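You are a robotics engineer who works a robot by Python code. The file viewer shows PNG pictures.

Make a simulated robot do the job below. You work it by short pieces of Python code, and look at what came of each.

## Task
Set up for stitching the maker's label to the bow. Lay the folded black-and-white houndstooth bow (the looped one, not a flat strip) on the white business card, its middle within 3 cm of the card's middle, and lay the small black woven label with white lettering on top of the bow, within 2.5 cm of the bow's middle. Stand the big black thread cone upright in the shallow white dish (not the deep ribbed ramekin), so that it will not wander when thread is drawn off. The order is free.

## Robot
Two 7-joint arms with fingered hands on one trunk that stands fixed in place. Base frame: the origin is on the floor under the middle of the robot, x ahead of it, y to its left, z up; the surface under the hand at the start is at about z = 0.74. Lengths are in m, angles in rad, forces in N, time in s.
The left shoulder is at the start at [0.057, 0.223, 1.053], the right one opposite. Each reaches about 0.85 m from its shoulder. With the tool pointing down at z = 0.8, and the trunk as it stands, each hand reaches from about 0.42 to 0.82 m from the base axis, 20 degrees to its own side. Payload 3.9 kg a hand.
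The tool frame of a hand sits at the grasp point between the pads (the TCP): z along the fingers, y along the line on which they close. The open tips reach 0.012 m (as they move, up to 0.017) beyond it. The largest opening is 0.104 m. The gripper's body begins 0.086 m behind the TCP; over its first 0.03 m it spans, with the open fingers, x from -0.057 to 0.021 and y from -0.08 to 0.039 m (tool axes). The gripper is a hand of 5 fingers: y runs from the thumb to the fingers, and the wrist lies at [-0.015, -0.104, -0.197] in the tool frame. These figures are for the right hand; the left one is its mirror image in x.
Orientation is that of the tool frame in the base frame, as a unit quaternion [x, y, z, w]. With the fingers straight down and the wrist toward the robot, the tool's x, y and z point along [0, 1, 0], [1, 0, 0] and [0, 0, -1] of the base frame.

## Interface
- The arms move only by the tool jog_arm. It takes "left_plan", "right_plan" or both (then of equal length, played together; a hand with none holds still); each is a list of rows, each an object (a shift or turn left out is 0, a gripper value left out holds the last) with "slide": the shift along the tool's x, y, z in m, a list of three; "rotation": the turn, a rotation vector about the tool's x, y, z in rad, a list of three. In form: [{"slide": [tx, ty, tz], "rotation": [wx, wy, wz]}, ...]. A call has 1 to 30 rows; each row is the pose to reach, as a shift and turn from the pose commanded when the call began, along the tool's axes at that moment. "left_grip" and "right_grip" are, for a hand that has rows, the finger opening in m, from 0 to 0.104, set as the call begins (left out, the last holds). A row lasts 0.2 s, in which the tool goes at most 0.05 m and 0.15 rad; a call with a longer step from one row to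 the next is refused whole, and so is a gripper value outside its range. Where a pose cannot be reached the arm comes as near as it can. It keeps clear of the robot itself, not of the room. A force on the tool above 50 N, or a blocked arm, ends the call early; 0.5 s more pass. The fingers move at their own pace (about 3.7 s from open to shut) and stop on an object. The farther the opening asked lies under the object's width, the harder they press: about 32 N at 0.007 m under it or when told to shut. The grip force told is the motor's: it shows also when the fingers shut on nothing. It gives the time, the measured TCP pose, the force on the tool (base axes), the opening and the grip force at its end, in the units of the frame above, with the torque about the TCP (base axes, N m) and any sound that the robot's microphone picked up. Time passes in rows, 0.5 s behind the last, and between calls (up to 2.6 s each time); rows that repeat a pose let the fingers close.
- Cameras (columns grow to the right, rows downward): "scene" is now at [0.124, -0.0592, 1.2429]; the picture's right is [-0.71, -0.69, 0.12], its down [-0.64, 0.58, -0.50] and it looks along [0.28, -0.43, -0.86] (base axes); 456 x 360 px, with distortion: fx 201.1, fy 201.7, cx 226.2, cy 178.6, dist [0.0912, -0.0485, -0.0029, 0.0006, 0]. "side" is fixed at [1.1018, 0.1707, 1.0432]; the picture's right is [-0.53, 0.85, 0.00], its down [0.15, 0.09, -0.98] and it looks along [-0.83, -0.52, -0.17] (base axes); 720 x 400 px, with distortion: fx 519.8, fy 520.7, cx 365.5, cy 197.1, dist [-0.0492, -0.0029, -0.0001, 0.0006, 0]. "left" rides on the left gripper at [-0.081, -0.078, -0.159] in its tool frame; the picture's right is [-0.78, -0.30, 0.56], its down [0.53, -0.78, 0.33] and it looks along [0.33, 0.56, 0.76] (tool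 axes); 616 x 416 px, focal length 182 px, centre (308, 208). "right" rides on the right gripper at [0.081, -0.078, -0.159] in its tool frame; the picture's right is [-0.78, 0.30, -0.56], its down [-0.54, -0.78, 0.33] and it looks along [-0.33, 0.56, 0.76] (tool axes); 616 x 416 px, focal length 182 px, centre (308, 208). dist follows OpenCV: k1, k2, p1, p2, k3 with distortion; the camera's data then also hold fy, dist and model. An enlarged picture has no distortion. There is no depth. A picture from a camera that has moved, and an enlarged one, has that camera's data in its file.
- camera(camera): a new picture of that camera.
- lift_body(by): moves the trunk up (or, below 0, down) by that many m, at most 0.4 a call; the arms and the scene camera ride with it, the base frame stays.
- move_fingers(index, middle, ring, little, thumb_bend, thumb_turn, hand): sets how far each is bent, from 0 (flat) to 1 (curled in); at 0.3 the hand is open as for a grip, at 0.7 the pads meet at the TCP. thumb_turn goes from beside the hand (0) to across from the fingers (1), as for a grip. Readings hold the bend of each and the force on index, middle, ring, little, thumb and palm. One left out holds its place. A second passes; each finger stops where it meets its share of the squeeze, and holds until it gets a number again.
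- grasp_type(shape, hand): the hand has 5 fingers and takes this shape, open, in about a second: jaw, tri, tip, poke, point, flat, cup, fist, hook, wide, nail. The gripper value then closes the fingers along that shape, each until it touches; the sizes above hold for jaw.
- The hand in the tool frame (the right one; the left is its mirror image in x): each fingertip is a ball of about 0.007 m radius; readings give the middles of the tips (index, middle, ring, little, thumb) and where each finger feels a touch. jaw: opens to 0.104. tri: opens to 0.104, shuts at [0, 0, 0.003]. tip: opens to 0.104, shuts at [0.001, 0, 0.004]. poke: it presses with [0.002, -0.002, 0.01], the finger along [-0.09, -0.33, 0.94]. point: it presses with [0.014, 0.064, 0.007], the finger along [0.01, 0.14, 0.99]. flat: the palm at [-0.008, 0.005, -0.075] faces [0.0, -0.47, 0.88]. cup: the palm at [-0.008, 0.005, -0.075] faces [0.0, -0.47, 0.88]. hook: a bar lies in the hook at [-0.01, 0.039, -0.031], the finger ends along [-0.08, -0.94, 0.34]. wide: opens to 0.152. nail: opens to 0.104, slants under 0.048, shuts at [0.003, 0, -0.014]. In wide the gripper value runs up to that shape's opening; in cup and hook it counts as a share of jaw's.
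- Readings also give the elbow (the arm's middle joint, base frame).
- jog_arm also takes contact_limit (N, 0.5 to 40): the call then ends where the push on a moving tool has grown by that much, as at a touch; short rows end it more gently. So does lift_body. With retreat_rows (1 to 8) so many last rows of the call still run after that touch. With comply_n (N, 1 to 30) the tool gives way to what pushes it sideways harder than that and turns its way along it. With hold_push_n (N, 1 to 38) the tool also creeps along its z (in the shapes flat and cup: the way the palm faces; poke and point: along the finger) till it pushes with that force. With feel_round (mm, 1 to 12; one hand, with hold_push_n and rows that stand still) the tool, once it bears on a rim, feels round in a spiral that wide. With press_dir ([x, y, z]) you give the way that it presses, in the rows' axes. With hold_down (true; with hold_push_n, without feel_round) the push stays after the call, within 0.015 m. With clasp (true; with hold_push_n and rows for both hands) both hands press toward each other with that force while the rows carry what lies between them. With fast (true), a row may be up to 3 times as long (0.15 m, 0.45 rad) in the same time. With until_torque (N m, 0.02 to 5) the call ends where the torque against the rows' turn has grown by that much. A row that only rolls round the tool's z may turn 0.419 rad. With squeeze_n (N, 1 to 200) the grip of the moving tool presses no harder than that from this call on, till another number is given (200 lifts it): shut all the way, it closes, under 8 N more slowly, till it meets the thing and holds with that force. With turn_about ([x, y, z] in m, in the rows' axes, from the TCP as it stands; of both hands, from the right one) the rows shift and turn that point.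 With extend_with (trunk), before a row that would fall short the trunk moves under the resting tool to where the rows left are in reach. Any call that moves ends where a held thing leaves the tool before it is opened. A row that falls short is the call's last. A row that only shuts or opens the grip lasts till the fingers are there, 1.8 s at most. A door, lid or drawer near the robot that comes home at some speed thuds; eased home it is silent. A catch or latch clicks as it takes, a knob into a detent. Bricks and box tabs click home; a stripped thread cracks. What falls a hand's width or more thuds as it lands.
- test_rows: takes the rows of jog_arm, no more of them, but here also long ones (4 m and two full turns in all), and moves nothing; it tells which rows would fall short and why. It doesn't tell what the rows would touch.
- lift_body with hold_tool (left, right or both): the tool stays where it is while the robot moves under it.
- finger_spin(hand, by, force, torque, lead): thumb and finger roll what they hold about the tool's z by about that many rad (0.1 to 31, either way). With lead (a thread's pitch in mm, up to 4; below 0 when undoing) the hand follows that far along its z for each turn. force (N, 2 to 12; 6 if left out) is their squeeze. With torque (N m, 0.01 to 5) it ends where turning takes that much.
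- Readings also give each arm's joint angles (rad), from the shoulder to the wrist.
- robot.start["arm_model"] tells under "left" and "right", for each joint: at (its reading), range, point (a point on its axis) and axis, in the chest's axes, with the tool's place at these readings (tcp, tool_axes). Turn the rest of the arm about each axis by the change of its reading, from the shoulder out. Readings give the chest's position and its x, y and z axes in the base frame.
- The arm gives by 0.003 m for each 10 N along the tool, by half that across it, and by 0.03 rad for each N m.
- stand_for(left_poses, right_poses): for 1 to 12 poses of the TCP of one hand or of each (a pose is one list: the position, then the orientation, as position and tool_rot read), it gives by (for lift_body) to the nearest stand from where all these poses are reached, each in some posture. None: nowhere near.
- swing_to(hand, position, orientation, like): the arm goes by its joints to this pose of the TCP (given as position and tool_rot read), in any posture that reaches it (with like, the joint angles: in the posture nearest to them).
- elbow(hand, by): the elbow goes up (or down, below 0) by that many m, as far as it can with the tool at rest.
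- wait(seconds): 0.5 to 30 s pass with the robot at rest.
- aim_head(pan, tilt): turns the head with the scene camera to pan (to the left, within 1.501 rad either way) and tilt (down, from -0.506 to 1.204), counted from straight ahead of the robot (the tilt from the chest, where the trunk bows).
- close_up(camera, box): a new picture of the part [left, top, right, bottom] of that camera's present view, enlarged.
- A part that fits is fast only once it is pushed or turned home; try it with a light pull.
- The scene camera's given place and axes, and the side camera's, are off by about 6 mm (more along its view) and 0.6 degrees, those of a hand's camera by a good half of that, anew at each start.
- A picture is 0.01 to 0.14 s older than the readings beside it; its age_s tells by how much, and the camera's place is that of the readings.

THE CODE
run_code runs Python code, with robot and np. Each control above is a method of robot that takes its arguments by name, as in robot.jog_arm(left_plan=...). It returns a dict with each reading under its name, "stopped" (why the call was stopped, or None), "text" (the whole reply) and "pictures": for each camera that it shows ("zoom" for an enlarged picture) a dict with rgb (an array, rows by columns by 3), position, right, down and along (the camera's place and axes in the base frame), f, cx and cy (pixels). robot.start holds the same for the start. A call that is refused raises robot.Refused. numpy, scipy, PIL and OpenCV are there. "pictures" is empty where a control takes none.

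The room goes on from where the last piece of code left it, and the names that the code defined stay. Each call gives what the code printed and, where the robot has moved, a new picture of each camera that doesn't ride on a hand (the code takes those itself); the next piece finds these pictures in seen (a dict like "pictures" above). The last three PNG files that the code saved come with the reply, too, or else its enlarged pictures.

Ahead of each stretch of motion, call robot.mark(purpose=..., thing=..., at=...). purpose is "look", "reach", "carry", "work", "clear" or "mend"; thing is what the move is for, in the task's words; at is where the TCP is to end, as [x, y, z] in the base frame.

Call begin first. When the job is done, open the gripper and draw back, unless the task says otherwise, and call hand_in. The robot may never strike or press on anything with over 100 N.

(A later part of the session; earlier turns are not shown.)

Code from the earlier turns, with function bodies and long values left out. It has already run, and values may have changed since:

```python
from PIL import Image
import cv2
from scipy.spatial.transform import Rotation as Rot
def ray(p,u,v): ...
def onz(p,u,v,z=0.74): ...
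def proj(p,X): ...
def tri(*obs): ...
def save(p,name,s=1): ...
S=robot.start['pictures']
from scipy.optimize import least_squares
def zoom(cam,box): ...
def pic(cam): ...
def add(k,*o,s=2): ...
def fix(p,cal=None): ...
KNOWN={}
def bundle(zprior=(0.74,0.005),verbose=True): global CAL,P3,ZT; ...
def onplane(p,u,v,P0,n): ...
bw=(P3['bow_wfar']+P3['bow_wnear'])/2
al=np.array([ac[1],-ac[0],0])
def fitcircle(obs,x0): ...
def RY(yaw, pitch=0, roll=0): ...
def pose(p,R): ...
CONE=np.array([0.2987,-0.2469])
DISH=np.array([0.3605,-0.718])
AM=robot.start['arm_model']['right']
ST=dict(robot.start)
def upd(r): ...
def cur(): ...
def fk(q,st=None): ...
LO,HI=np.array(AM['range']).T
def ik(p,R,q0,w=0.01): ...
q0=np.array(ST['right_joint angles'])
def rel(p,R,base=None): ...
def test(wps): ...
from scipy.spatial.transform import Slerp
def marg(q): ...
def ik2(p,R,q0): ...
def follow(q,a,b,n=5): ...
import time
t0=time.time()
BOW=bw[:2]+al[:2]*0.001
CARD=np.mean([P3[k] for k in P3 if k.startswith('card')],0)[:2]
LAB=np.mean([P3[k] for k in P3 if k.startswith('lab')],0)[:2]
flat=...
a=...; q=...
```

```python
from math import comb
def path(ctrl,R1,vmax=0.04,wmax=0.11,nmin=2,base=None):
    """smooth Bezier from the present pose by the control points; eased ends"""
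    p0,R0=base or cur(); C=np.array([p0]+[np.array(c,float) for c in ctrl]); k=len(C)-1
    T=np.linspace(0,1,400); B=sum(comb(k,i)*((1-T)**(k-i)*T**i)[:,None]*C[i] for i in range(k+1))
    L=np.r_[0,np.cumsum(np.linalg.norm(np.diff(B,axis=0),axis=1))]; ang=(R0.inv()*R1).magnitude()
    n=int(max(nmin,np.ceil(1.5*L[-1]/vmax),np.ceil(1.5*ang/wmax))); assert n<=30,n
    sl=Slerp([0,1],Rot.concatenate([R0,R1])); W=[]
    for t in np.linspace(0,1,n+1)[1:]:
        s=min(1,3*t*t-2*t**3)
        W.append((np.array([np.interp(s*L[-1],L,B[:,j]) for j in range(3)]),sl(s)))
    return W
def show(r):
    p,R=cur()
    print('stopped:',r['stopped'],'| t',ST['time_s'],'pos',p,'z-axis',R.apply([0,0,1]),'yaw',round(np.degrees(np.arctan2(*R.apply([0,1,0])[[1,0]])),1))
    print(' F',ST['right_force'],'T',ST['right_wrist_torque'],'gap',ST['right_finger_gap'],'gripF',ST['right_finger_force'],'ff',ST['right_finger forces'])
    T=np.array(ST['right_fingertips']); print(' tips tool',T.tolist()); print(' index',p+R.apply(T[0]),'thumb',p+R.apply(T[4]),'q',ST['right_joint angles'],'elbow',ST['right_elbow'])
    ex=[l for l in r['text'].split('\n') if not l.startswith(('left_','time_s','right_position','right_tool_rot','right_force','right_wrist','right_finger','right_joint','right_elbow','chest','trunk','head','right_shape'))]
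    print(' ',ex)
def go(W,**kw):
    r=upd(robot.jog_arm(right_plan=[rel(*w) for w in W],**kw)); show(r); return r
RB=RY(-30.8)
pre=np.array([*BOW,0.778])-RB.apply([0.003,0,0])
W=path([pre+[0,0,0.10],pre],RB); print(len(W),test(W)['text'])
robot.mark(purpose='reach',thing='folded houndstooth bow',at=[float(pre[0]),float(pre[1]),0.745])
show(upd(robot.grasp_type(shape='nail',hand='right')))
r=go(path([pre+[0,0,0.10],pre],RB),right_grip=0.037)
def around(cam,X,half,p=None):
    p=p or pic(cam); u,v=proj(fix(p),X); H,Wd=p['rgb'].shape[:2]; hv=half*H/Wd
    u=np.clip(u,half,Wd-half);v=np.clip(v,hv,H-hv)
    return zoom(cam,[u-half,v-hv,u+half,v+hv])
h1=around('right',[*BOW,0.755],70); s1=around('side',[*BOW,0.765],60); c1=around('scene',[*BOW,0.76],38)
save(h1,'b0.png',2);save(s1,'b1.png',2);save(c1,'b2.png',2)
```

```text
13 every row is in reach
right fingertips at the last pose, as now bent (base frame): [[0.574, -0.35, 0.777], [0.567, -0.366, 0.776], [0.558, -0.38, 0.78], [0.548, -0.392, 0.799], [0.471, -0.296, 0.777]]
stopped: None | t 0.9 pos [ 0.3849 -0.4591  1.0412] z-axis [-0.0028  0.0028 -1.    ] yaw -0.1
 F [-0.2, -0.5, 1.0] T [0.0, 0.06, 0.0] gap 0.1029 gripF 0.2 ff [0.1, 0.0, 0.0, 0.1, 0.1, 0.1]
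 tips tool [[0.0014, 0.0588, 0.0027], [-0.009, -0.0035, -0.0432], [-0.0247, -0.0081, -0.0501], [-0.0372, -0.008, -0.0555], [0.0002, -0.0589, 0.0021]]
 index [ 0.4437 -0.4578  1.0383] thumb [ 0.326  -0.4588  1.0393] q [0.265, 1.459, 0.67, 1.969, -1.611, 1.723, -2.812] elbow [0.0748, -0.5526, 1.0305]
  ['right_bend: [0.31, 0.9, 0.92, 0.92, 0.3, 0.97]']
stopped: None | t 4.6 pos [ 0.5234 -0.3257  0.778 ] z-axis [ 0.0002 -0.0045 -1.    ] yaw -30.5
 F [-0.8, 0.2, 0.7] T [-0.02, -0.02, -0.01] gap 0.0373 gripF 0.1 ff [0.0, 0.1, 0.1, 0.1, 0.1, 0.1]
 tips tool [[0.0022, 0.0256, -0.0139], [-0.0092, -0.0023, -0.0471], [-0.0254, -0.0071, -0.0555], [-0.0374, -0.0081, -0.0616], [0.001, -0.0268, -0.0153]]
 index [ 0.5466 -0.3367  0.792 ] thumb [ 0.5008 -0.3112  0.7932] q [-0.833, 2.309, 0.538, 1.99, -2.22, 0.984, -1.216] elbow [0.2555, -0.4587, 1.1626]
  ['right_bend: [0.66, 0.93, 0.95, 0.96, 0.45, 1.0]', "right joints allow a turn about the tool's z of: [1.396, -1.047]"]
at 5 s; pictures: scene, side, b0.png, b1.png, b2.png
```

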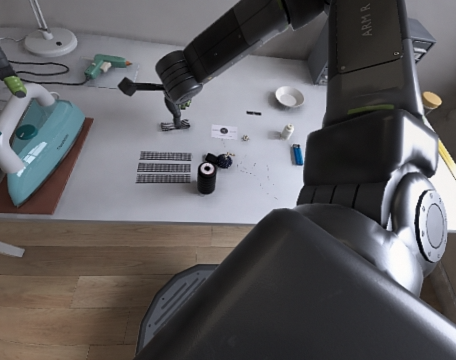

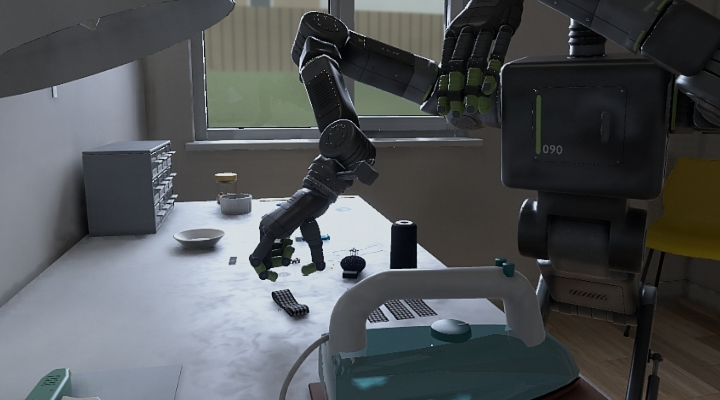

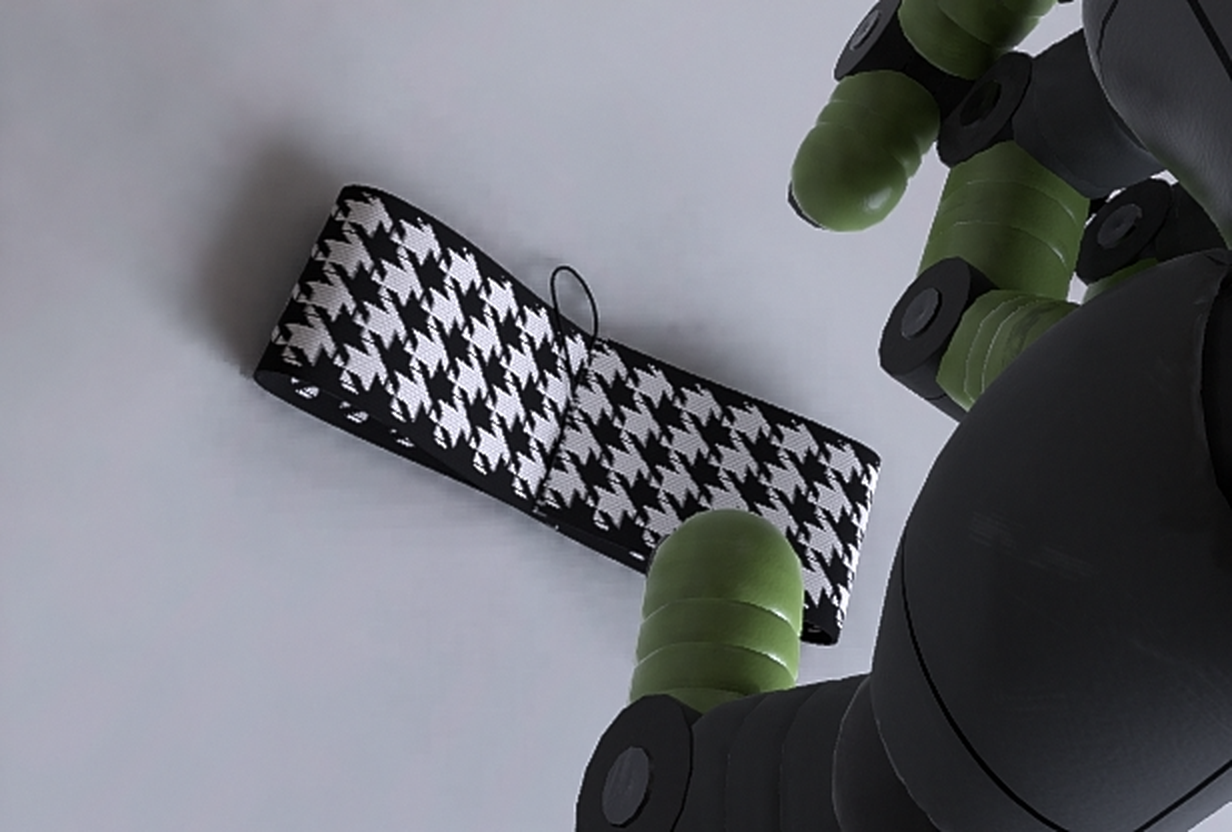

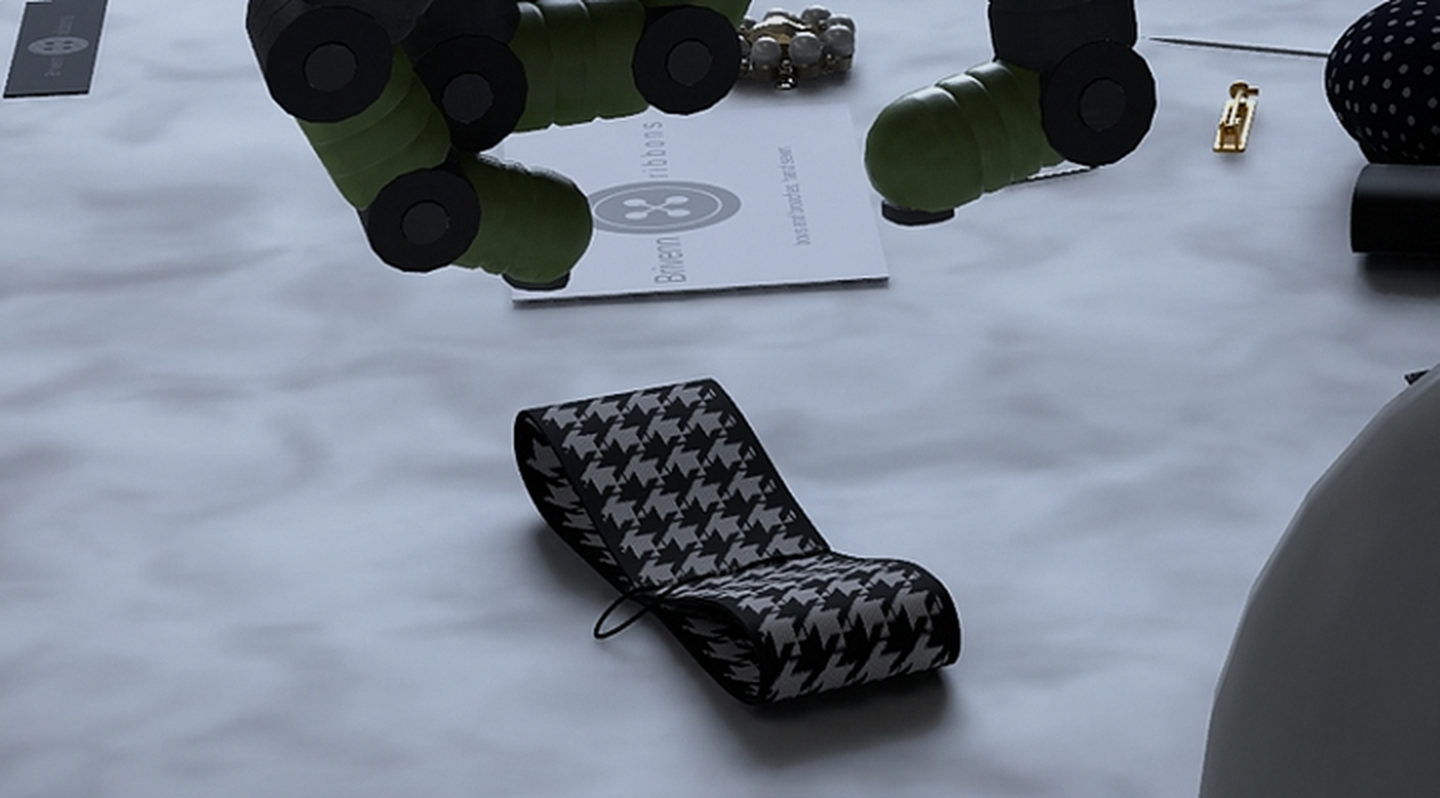

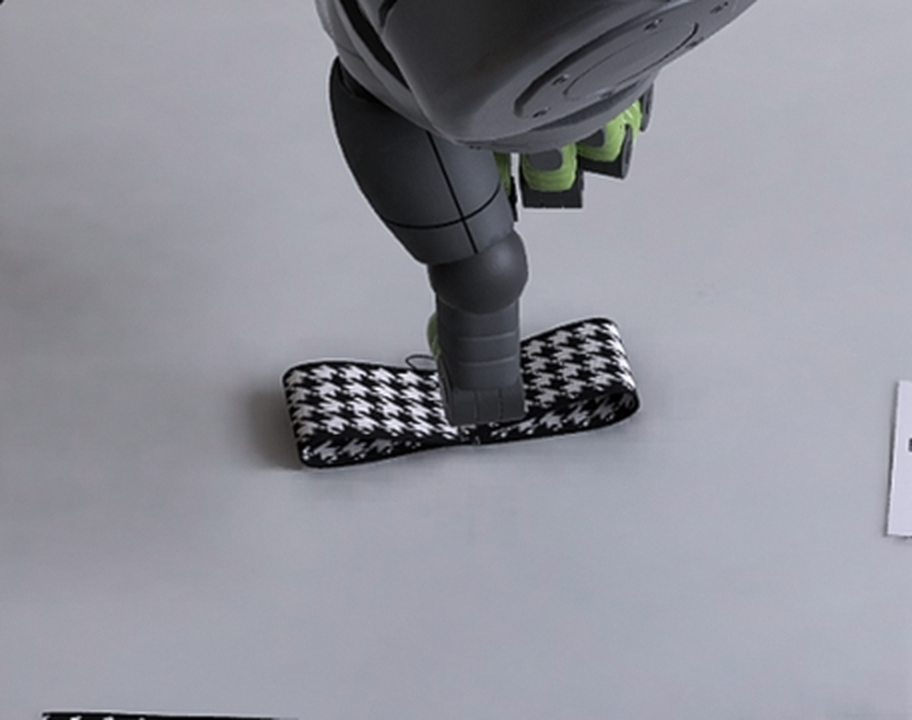

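```python
def tips():
    p,R=cur();T=np.array(ST['right_fingertips']);return p+R.apply(T)
def overlay(p,name,balls=(),lines=(),s=2,gam=0.7):
    q=fix(p); im=cv2.resize((255*(np.asarray(p['rgb'])/255.)**gam).astype(np.uint8),None,fx=s,fy=s,interpolation=cv2.INTER_CUBIC)
    for X,r in balls:
        u,v=proj(q,X)*s; d=(np.array(X)-q['position'])@q['along']
        cv2.circle(im,(int(u),int(v)),max(2,int(r*q['f']*s/d)),(255,0,0),1); cv2.circle(im,(int(u),int(v)),2,(255,0,0),-1)
    for L in lines:
        cv2.polylines(im,[np.array([proj(q,X)*s for X in L]).astype(np.int32)],False,(255,255,0),1)
    Image.fromarray(im).save(name)
T=tips()
B=[(T[0],0.007),(T[4],0.0075),(P3['bow_wfar'],0),(P3['bow_wnear'],0)]
Ls=[[T[0],[*T[0][:2],ZT]],[T[4],[*T[4][:2],ZT]],[[*T[0][:2],ZT],[*T[4][:2],ZT]]]
overlay(h1,'b0.png',B,Ls);overlay(s1,'b1.png',B,Ls)
```

```text
at 5 s; pictures: b0.png, b1.png
```

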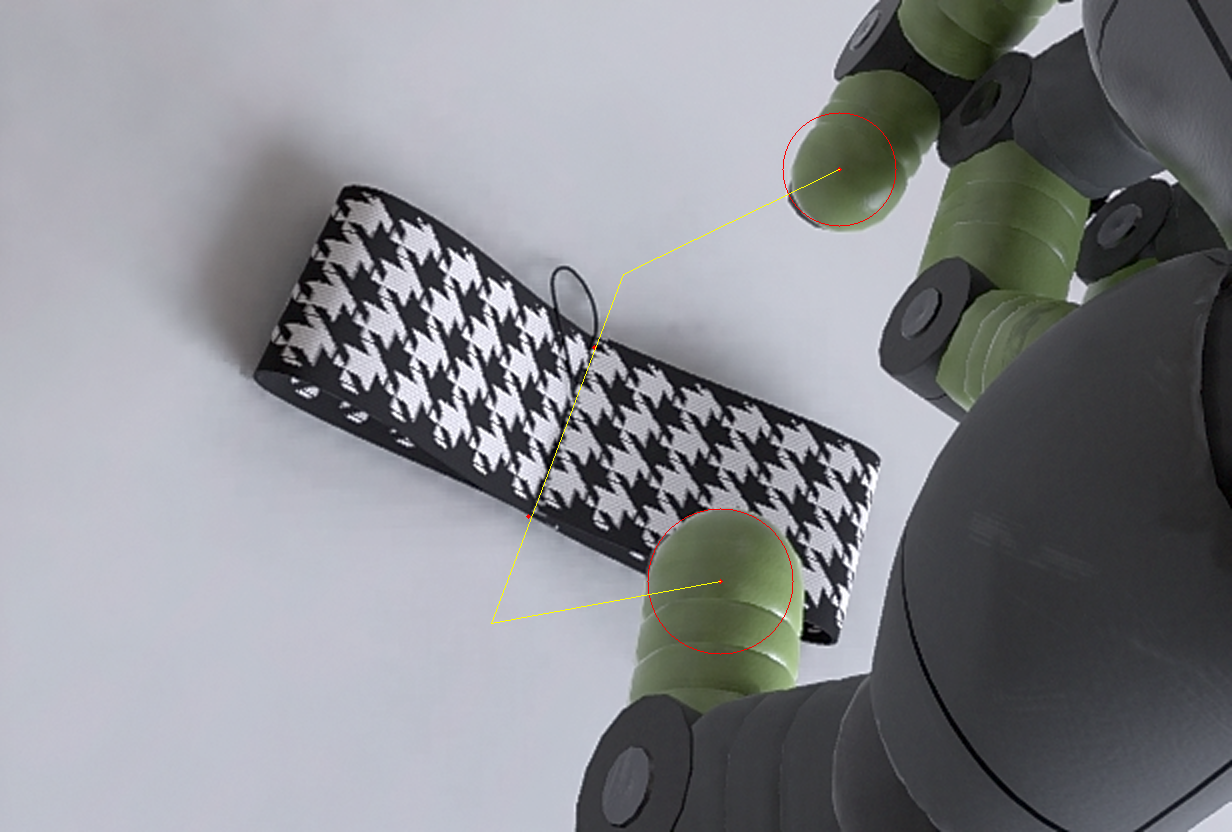

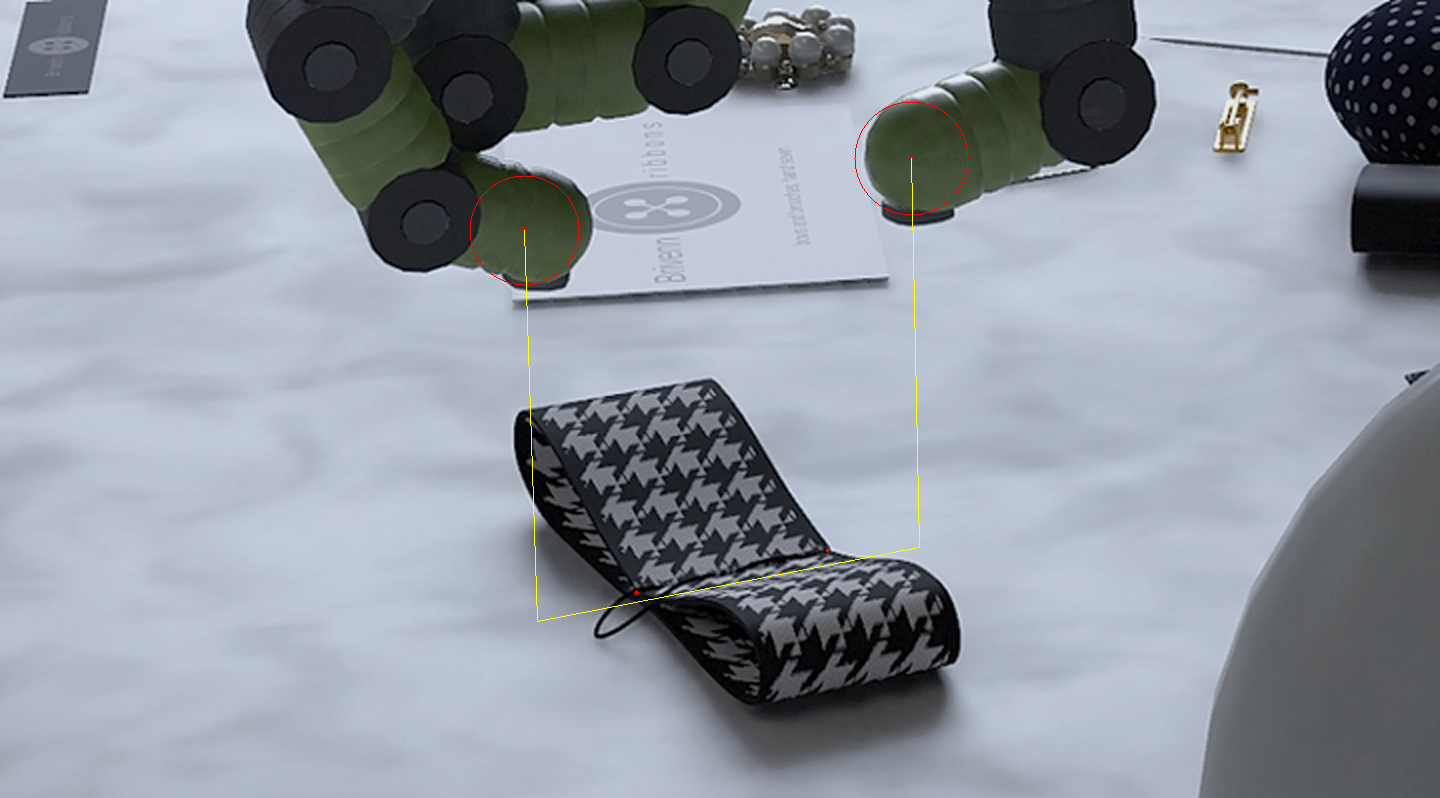

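```python
add('bow_wfar',(h1,595,340));add('bow_wnear',(h1,536,508))
add('idx1',(h1,848,175),(s1,537,226));add('thb1',(h1,724,586),(s1,925,149))
KNOWN['idx1']=(T[0],0.0006);KNOWN['thb1']=(T[4],0.0006)
bundle(verbose=False)
bw=(P3['bow_wfar']+P3['bow_wnear'])/2
print(bw,P3['idx1']-T[0],P3['thb1']-T[4])
BOW=bw[:2]+al[:2]*0.001
Tt=np.array(ST['right_fingertips']); mid=(Tt[0]+Tt[4])/2
tgt=np.array([*BOW,0])-RB.apply([mid[0],mid[1],0]); tgt[2]=ZT+0.004+0.0085-0.0139
print(tgt)
robot.mark(purpose='reach',thing='folded houndstooth bow',at=[float(tgt[0]),float(tgt[1]),float(tgt[2]-0.004)])
r=go(path([tgt+[0,0,0.015],tgt],RB,vmax=0.015))
s2=around('side',[*BOW,0.755],45); h2=around('right',[*BOW,0.745],55)
T=tips();B=[(T[0],0.007),(T[4],0.008),(P3['bow_wfar'],0),(P3['bow_wnear'],0)]
overlay(h2,'b0.png',B);overlay(s2,'b1.png',B)
```

```text
rms 0.3514267011891782 max 1.2671844095935019 ZT 0.7392647120224565 0.0007113679070208541
scene [ 0.003   0.0018  0.0116 -0.0059 -0.0032 -0.0046]
side [ 0.0004  0.0005  0.0006 -0.0007  0.0041 -0.0005]
right [-0.0012 -0.0004  0.0023  0.0007  0.0043  0.0004]
left [-0.0002 -0.0018 -0.0008  0.0052 -0.0001  0.0009]
[ 0.5261 -0.3236  0.7416] [-0.0004 -0.0004 -0.0002] [-0.      0.0003  0.0003]
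[ 0.5253 -0.3261  0.7379]
stopped: None | t 6.0 pos [ 0.5239 -0.325   0.7401] z-axis [ 0.0027 -0.0008 -1.    ] yaw -30.9
 F [0.0, 0.0, 0.3] T [-0.04, -0.02, 0.02] gap 0.0373 gripF 0.0 ff [0.0, 0.1, 0.0, 0.0, 0.0, 0.0]
 tips tool [[0.0022, 0.0256, -0.0139], [-0.0092, -0.0023, -0.0471], [-0.0254, -0.0071, -0.0555], [-0.0374, -0.0081, -0.0616], [0.001, -0.0268, -0.0153]]
 index [ 0.547  -0.3363  0.7541] thumb [ 0.5014 -0.3104  0.7553] q [-0.984, 2.32, 0.572, 1.934, -2.328, 0.963, -1.134] elbow [0.2734, -0.4581, 1.1384]
  ['right_bend: [0.66, 0.93, 0.95, 0.96, 0.45, 1.0]', "right joints allow a turn about the tool's z of: [1.047, -2.094]"]
at 6 s; pictures: scene, side, b0.png, b1.png
```

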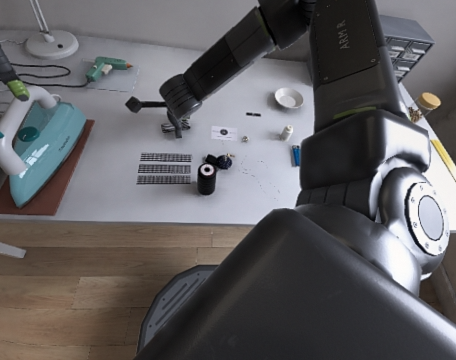

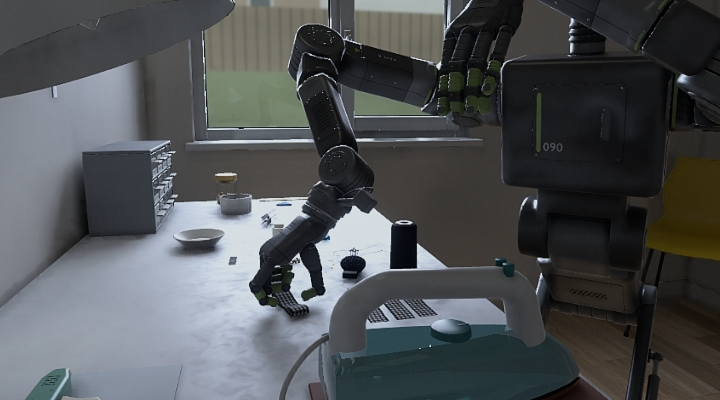

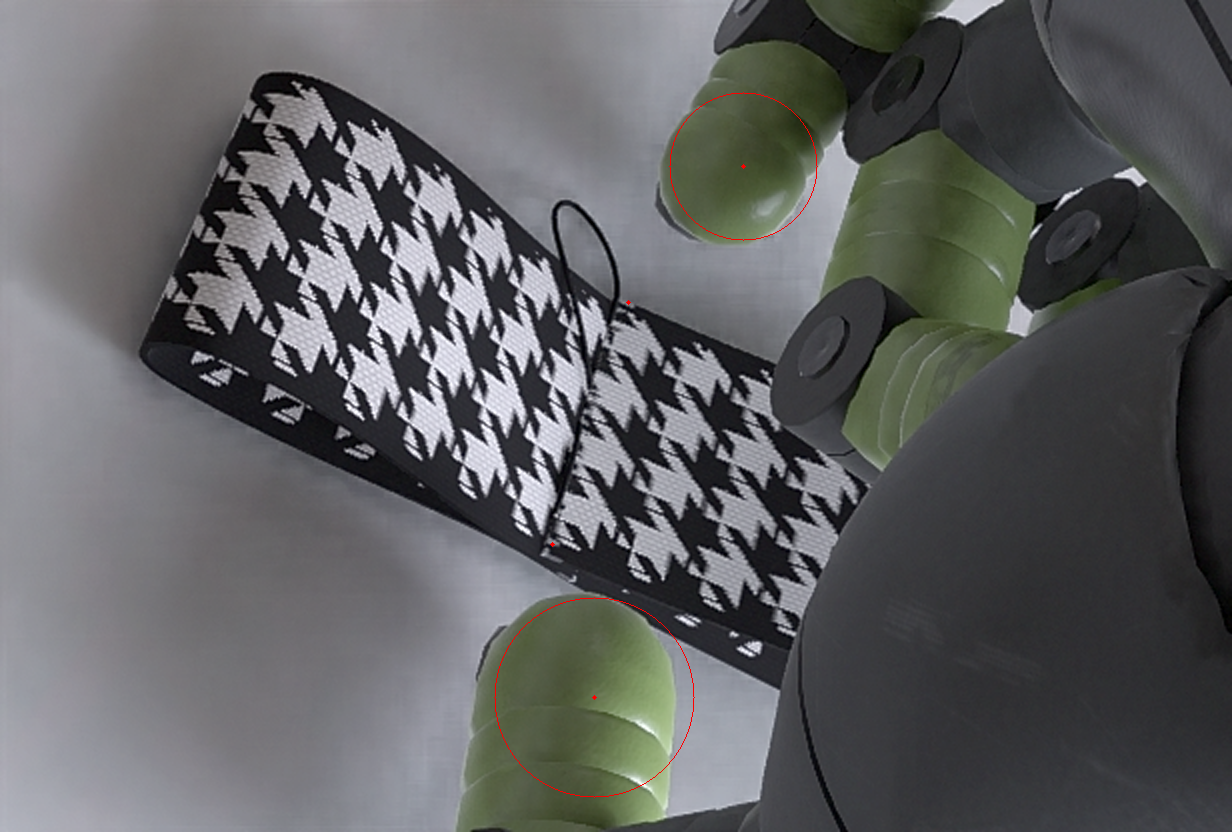

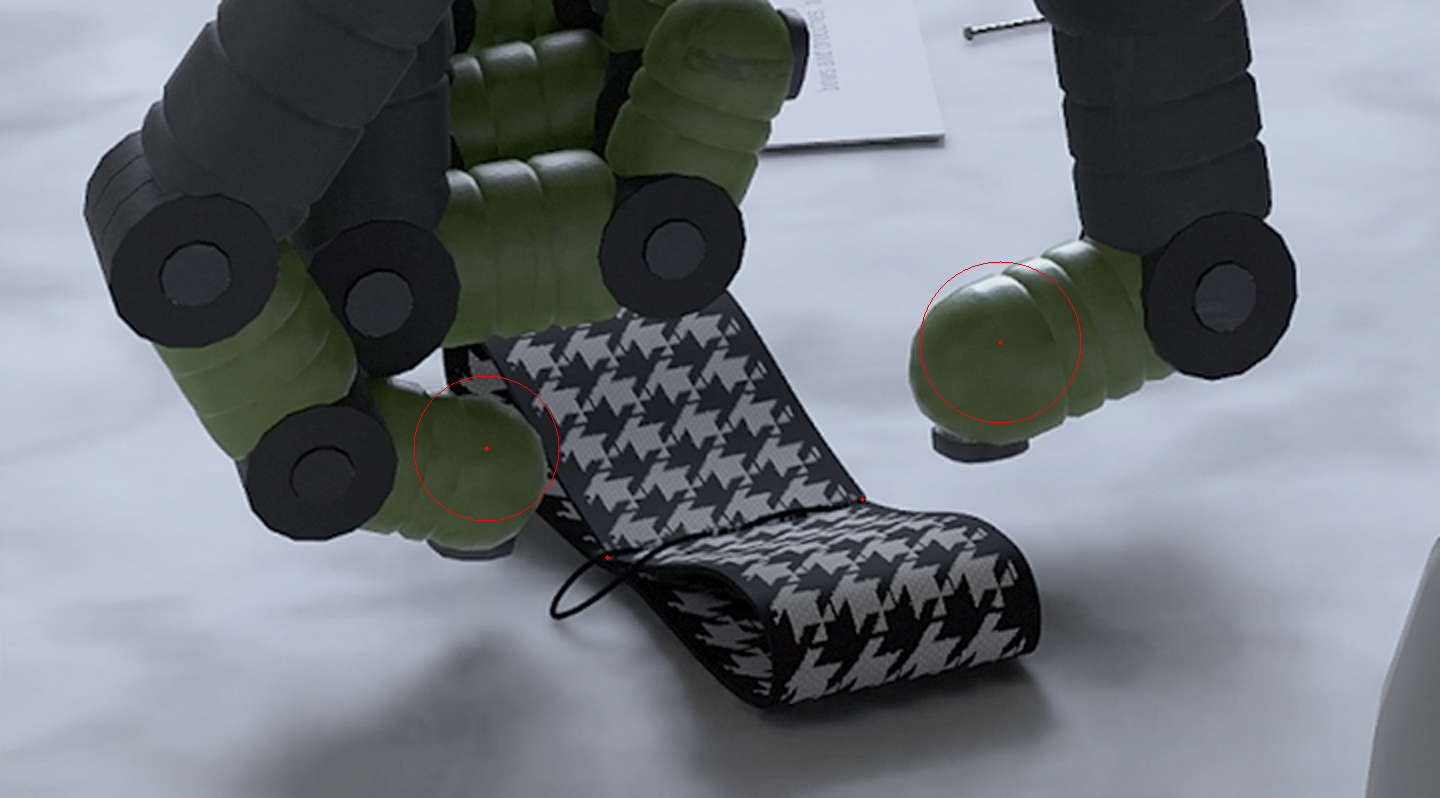

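```python
Z={'slide':[0,0,0],'rotation':[0,0,0]}
def jog(rows,**kw):
    r=upd(robot.jog_arm(right_plan=rows,**kw)); show(r); return r
r=jog([Z]*3,hold_push_n=3)
s3=around('side',[*BOW,0.755],45)
if ST['right_force'][2]>1.2:
    r=jog([Z]*4,hold_push_n=3,squeeze_n=5,right_grip=0.0)
s4=around('side',[*BOW,0.755],45); h4=around('right',[*BOW,0.745],55)
overlay(s3,'b0.png');overlay(s4,'b1.png');overlay(h4,'b2.png')
```

```text
stopped: None | t 6.9 pos [ 0.5231 -0.3264  0.7367] z-axis [ 0.0045  0.0002 -1.    ] yaw -30.9
 F [-0.1, 0.4, 0.0] T [0.03, -0.03, -0.02] gap 0.0373 gripF 0.2 ff [0.0, 0.1, 0.0, 0.0, 0.0, 0.0]
 tips tool [[0.0022, 0.0256, -0.0139], [-0.0092, -0.0023, -0.0471], [-0.0254, -0.0071, -0.0555], [-0.0374, -0.0081, -0.0616], [0.001, -0.0268, -0.0153]]
 index [ 0.5461 -0.3377  0.7507] thumb [ 0.5006 -0.3118  0.7519] q [-0.993, 2.321, 0.572, 1.93, -2.337, 0.962, -1.127] elbow [0.2751, -0.4551, 1.1357]
  ['right_mean force: [-0.1, 0.06, -0.32]', 'right_bend: [0.66, 0.93, 0.95, 0.96, 0.45, 1.0]', "right joints allow a turn about the tool's z of: [1.047, -2.094]"]
at 7 s; pictures: scene, side, b0.png, b1.png, b2.png
```

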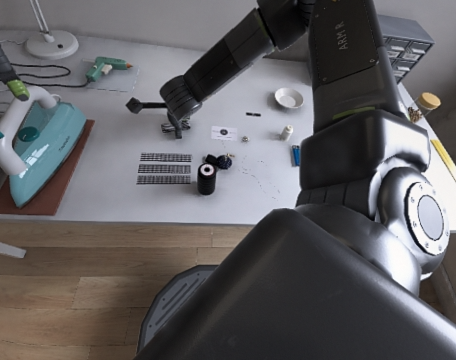

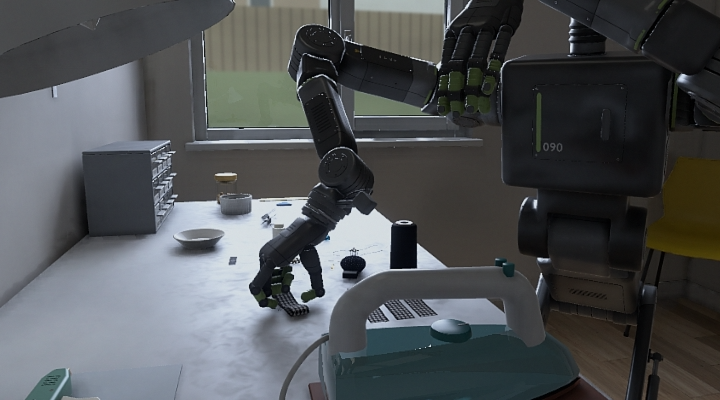

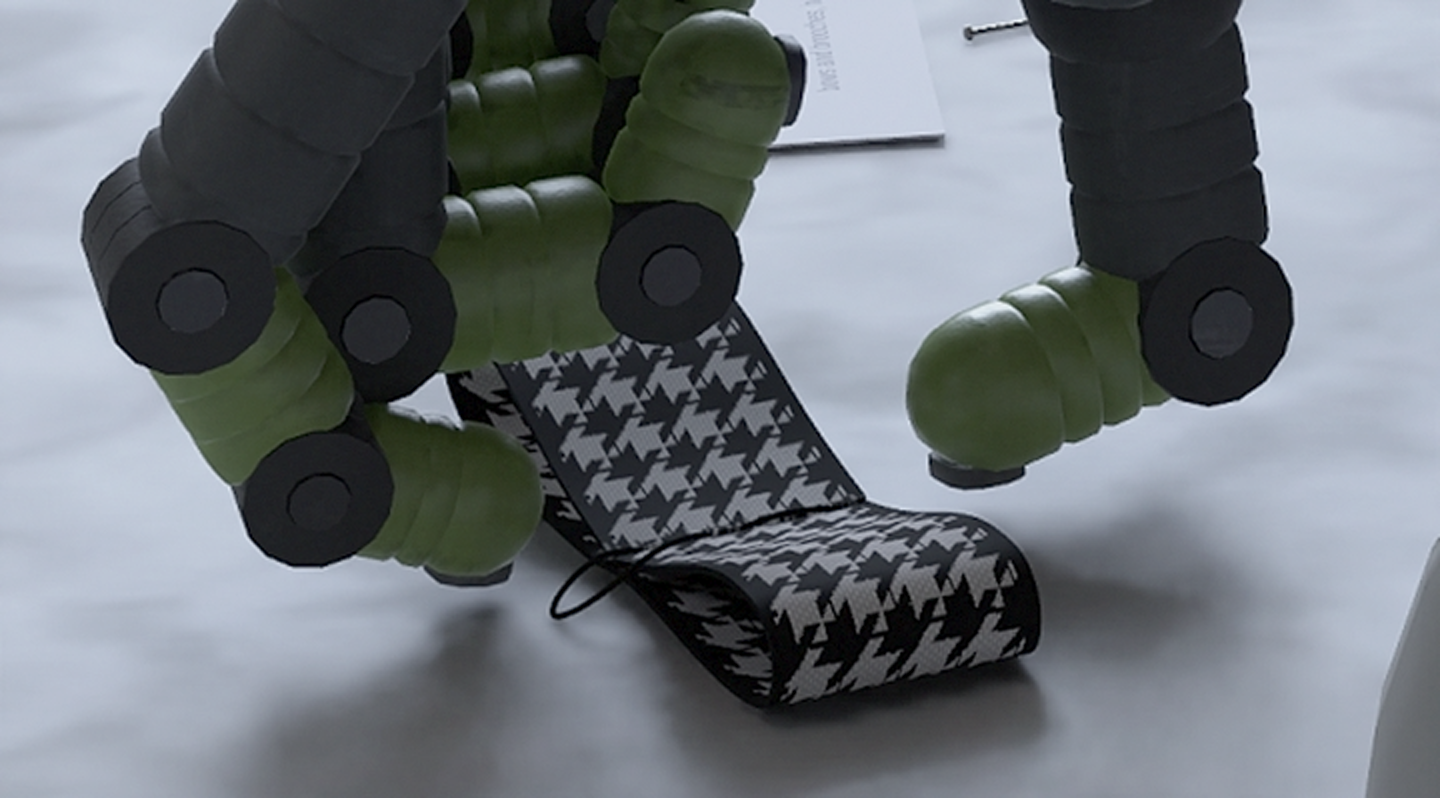

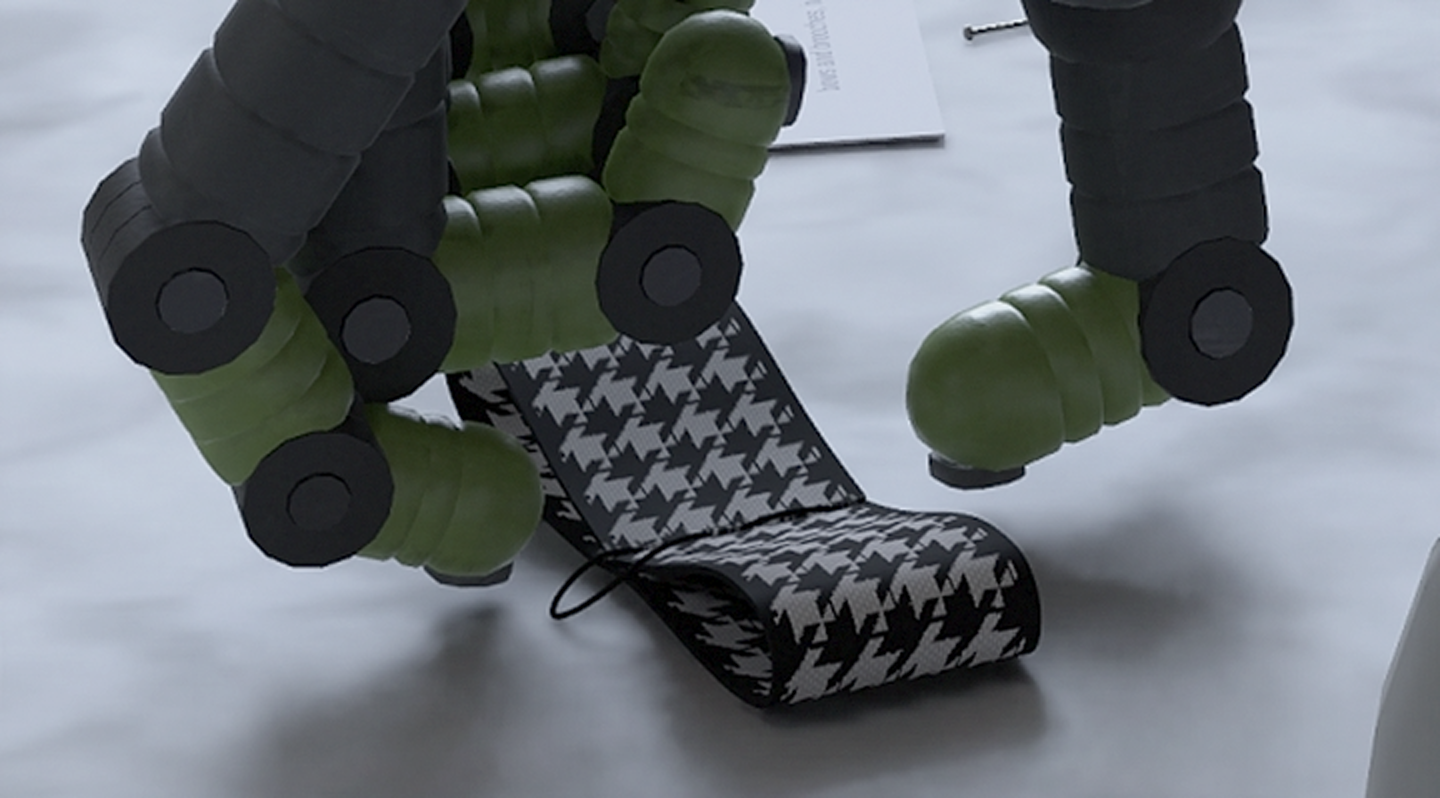

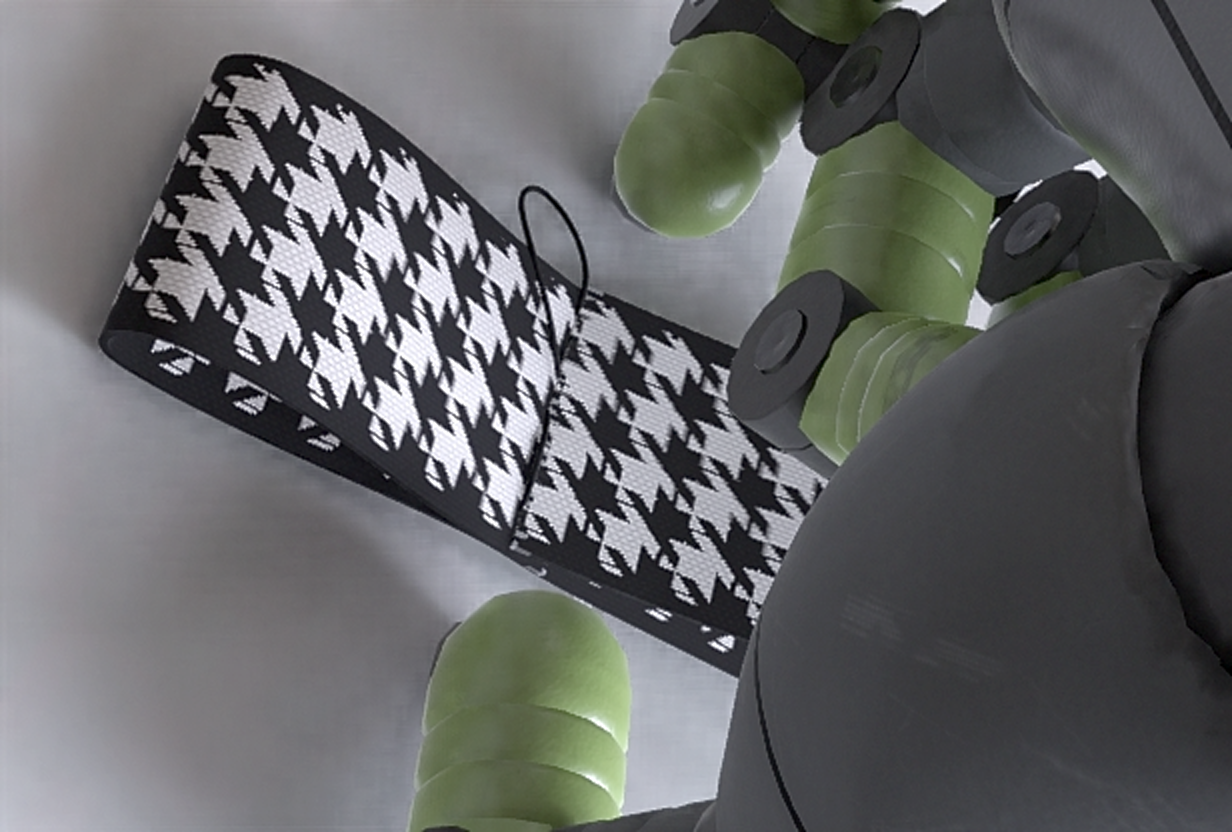

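```python
r=jog([Z]*7,hold_push_n=3)
s3=around('side',[*BOW,0.755],45)
if ST['right_force'][2]>1.2:
    r=jog([Z]*4,hold_push_n=3,squeeze_n=5,right_grip=0.0)
s4=around('side',[*BOW,0.755],45); h4=around('right',[*BOW,0.745],55)
overlay(s3,'b0.png');overlay(s4,'b1.png');overlay(h4,'b2.png')
```

```text
stopped: None | t 8.5 pos [ 0.5245 -0.3263  0.7324] z-axis [ 0.0072 -0.0005 -1.    ] yaw -30.9
 F [-0.2, -0.3, 3.0] T [0.0, -0.06, 0.0] gap 0.0378 gripF 0.0 ff [2.7, 0.0, 0.0, 0.0, 0.1, 0.0]
 tips tool [[0.0024, 0.0251, -0.0142], [-0.0092, -0.0023, -0.0471], [-0.0254, -0.0071, -0.0555], [-0.0374, -0.0081, -0.0616], [0.001, -0.0268, -0.0153]]
 index [ 0.5472 -0.3371  0.7468] thumb [ 0.5019 -0.3117  0.7475] q [-1.005, 2.327, 0.572, 1.923, -2.347, 0.958, -1.117] elbow [0.2734, -0.452, 1.133]
  ['right_mean force: [0.01, -0.43, 1.8]', 'right_bend: [0.67, 0.93, 0.95, 0.96, 0.45, 1.0]', 'right_touch: [[0.0053, 0.0213, -0.0063], -, -, -, -]', "right joints allow a turn about the tool's z of: [1.047, -2.094]"]
stopped: None | t 11.9 pos [ 0.524  -0.3261  0.7332] z-axis [ 0.0045  0.0002 -1.    ] yaw -30.9
 F [-0.8, -0.5, 3.6] T [-0.01, -0.02, -0.02] gap 0.0 gripF 4.6 ff [2.3, 0.1, 0.1, 0.1, 0.9, 0.1]
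 tips tool [[0.0053, 0.0044, -0.0134], [-0.0088, -0.0022, -0.0567], [-0.0256, -0.0062, -0.0634], [-0.0368, -0.0065, -0.0686], [0.0032, -0.0113, -0.0141]]
 index [ 0.5304 -0.3238  0.7466] thumb [ 0.5159 -0.3176  0.7473] q [-1.004, 2.325, 0.572, 1.925, -2.344, 0.958, -1.119] elbow [0.2751, -0.4524, 1.1321]
  ['right_mean force: [-0.21, -0.34, 2.6]', 'right_bend: [0.76, 0.99, 1.0, 1.0, 0.5, 1.0]', 'right_touch: [[0.0081, 0.0076, -0.0071], -, -, -, [-0.0004, -0.0058, -0.0066]]', "right joints allow a turn about the tool's z of: [1.047, -2.094]"]
at 12 s; pictures: scene, side, b0.png, b1.png, b2.png
```

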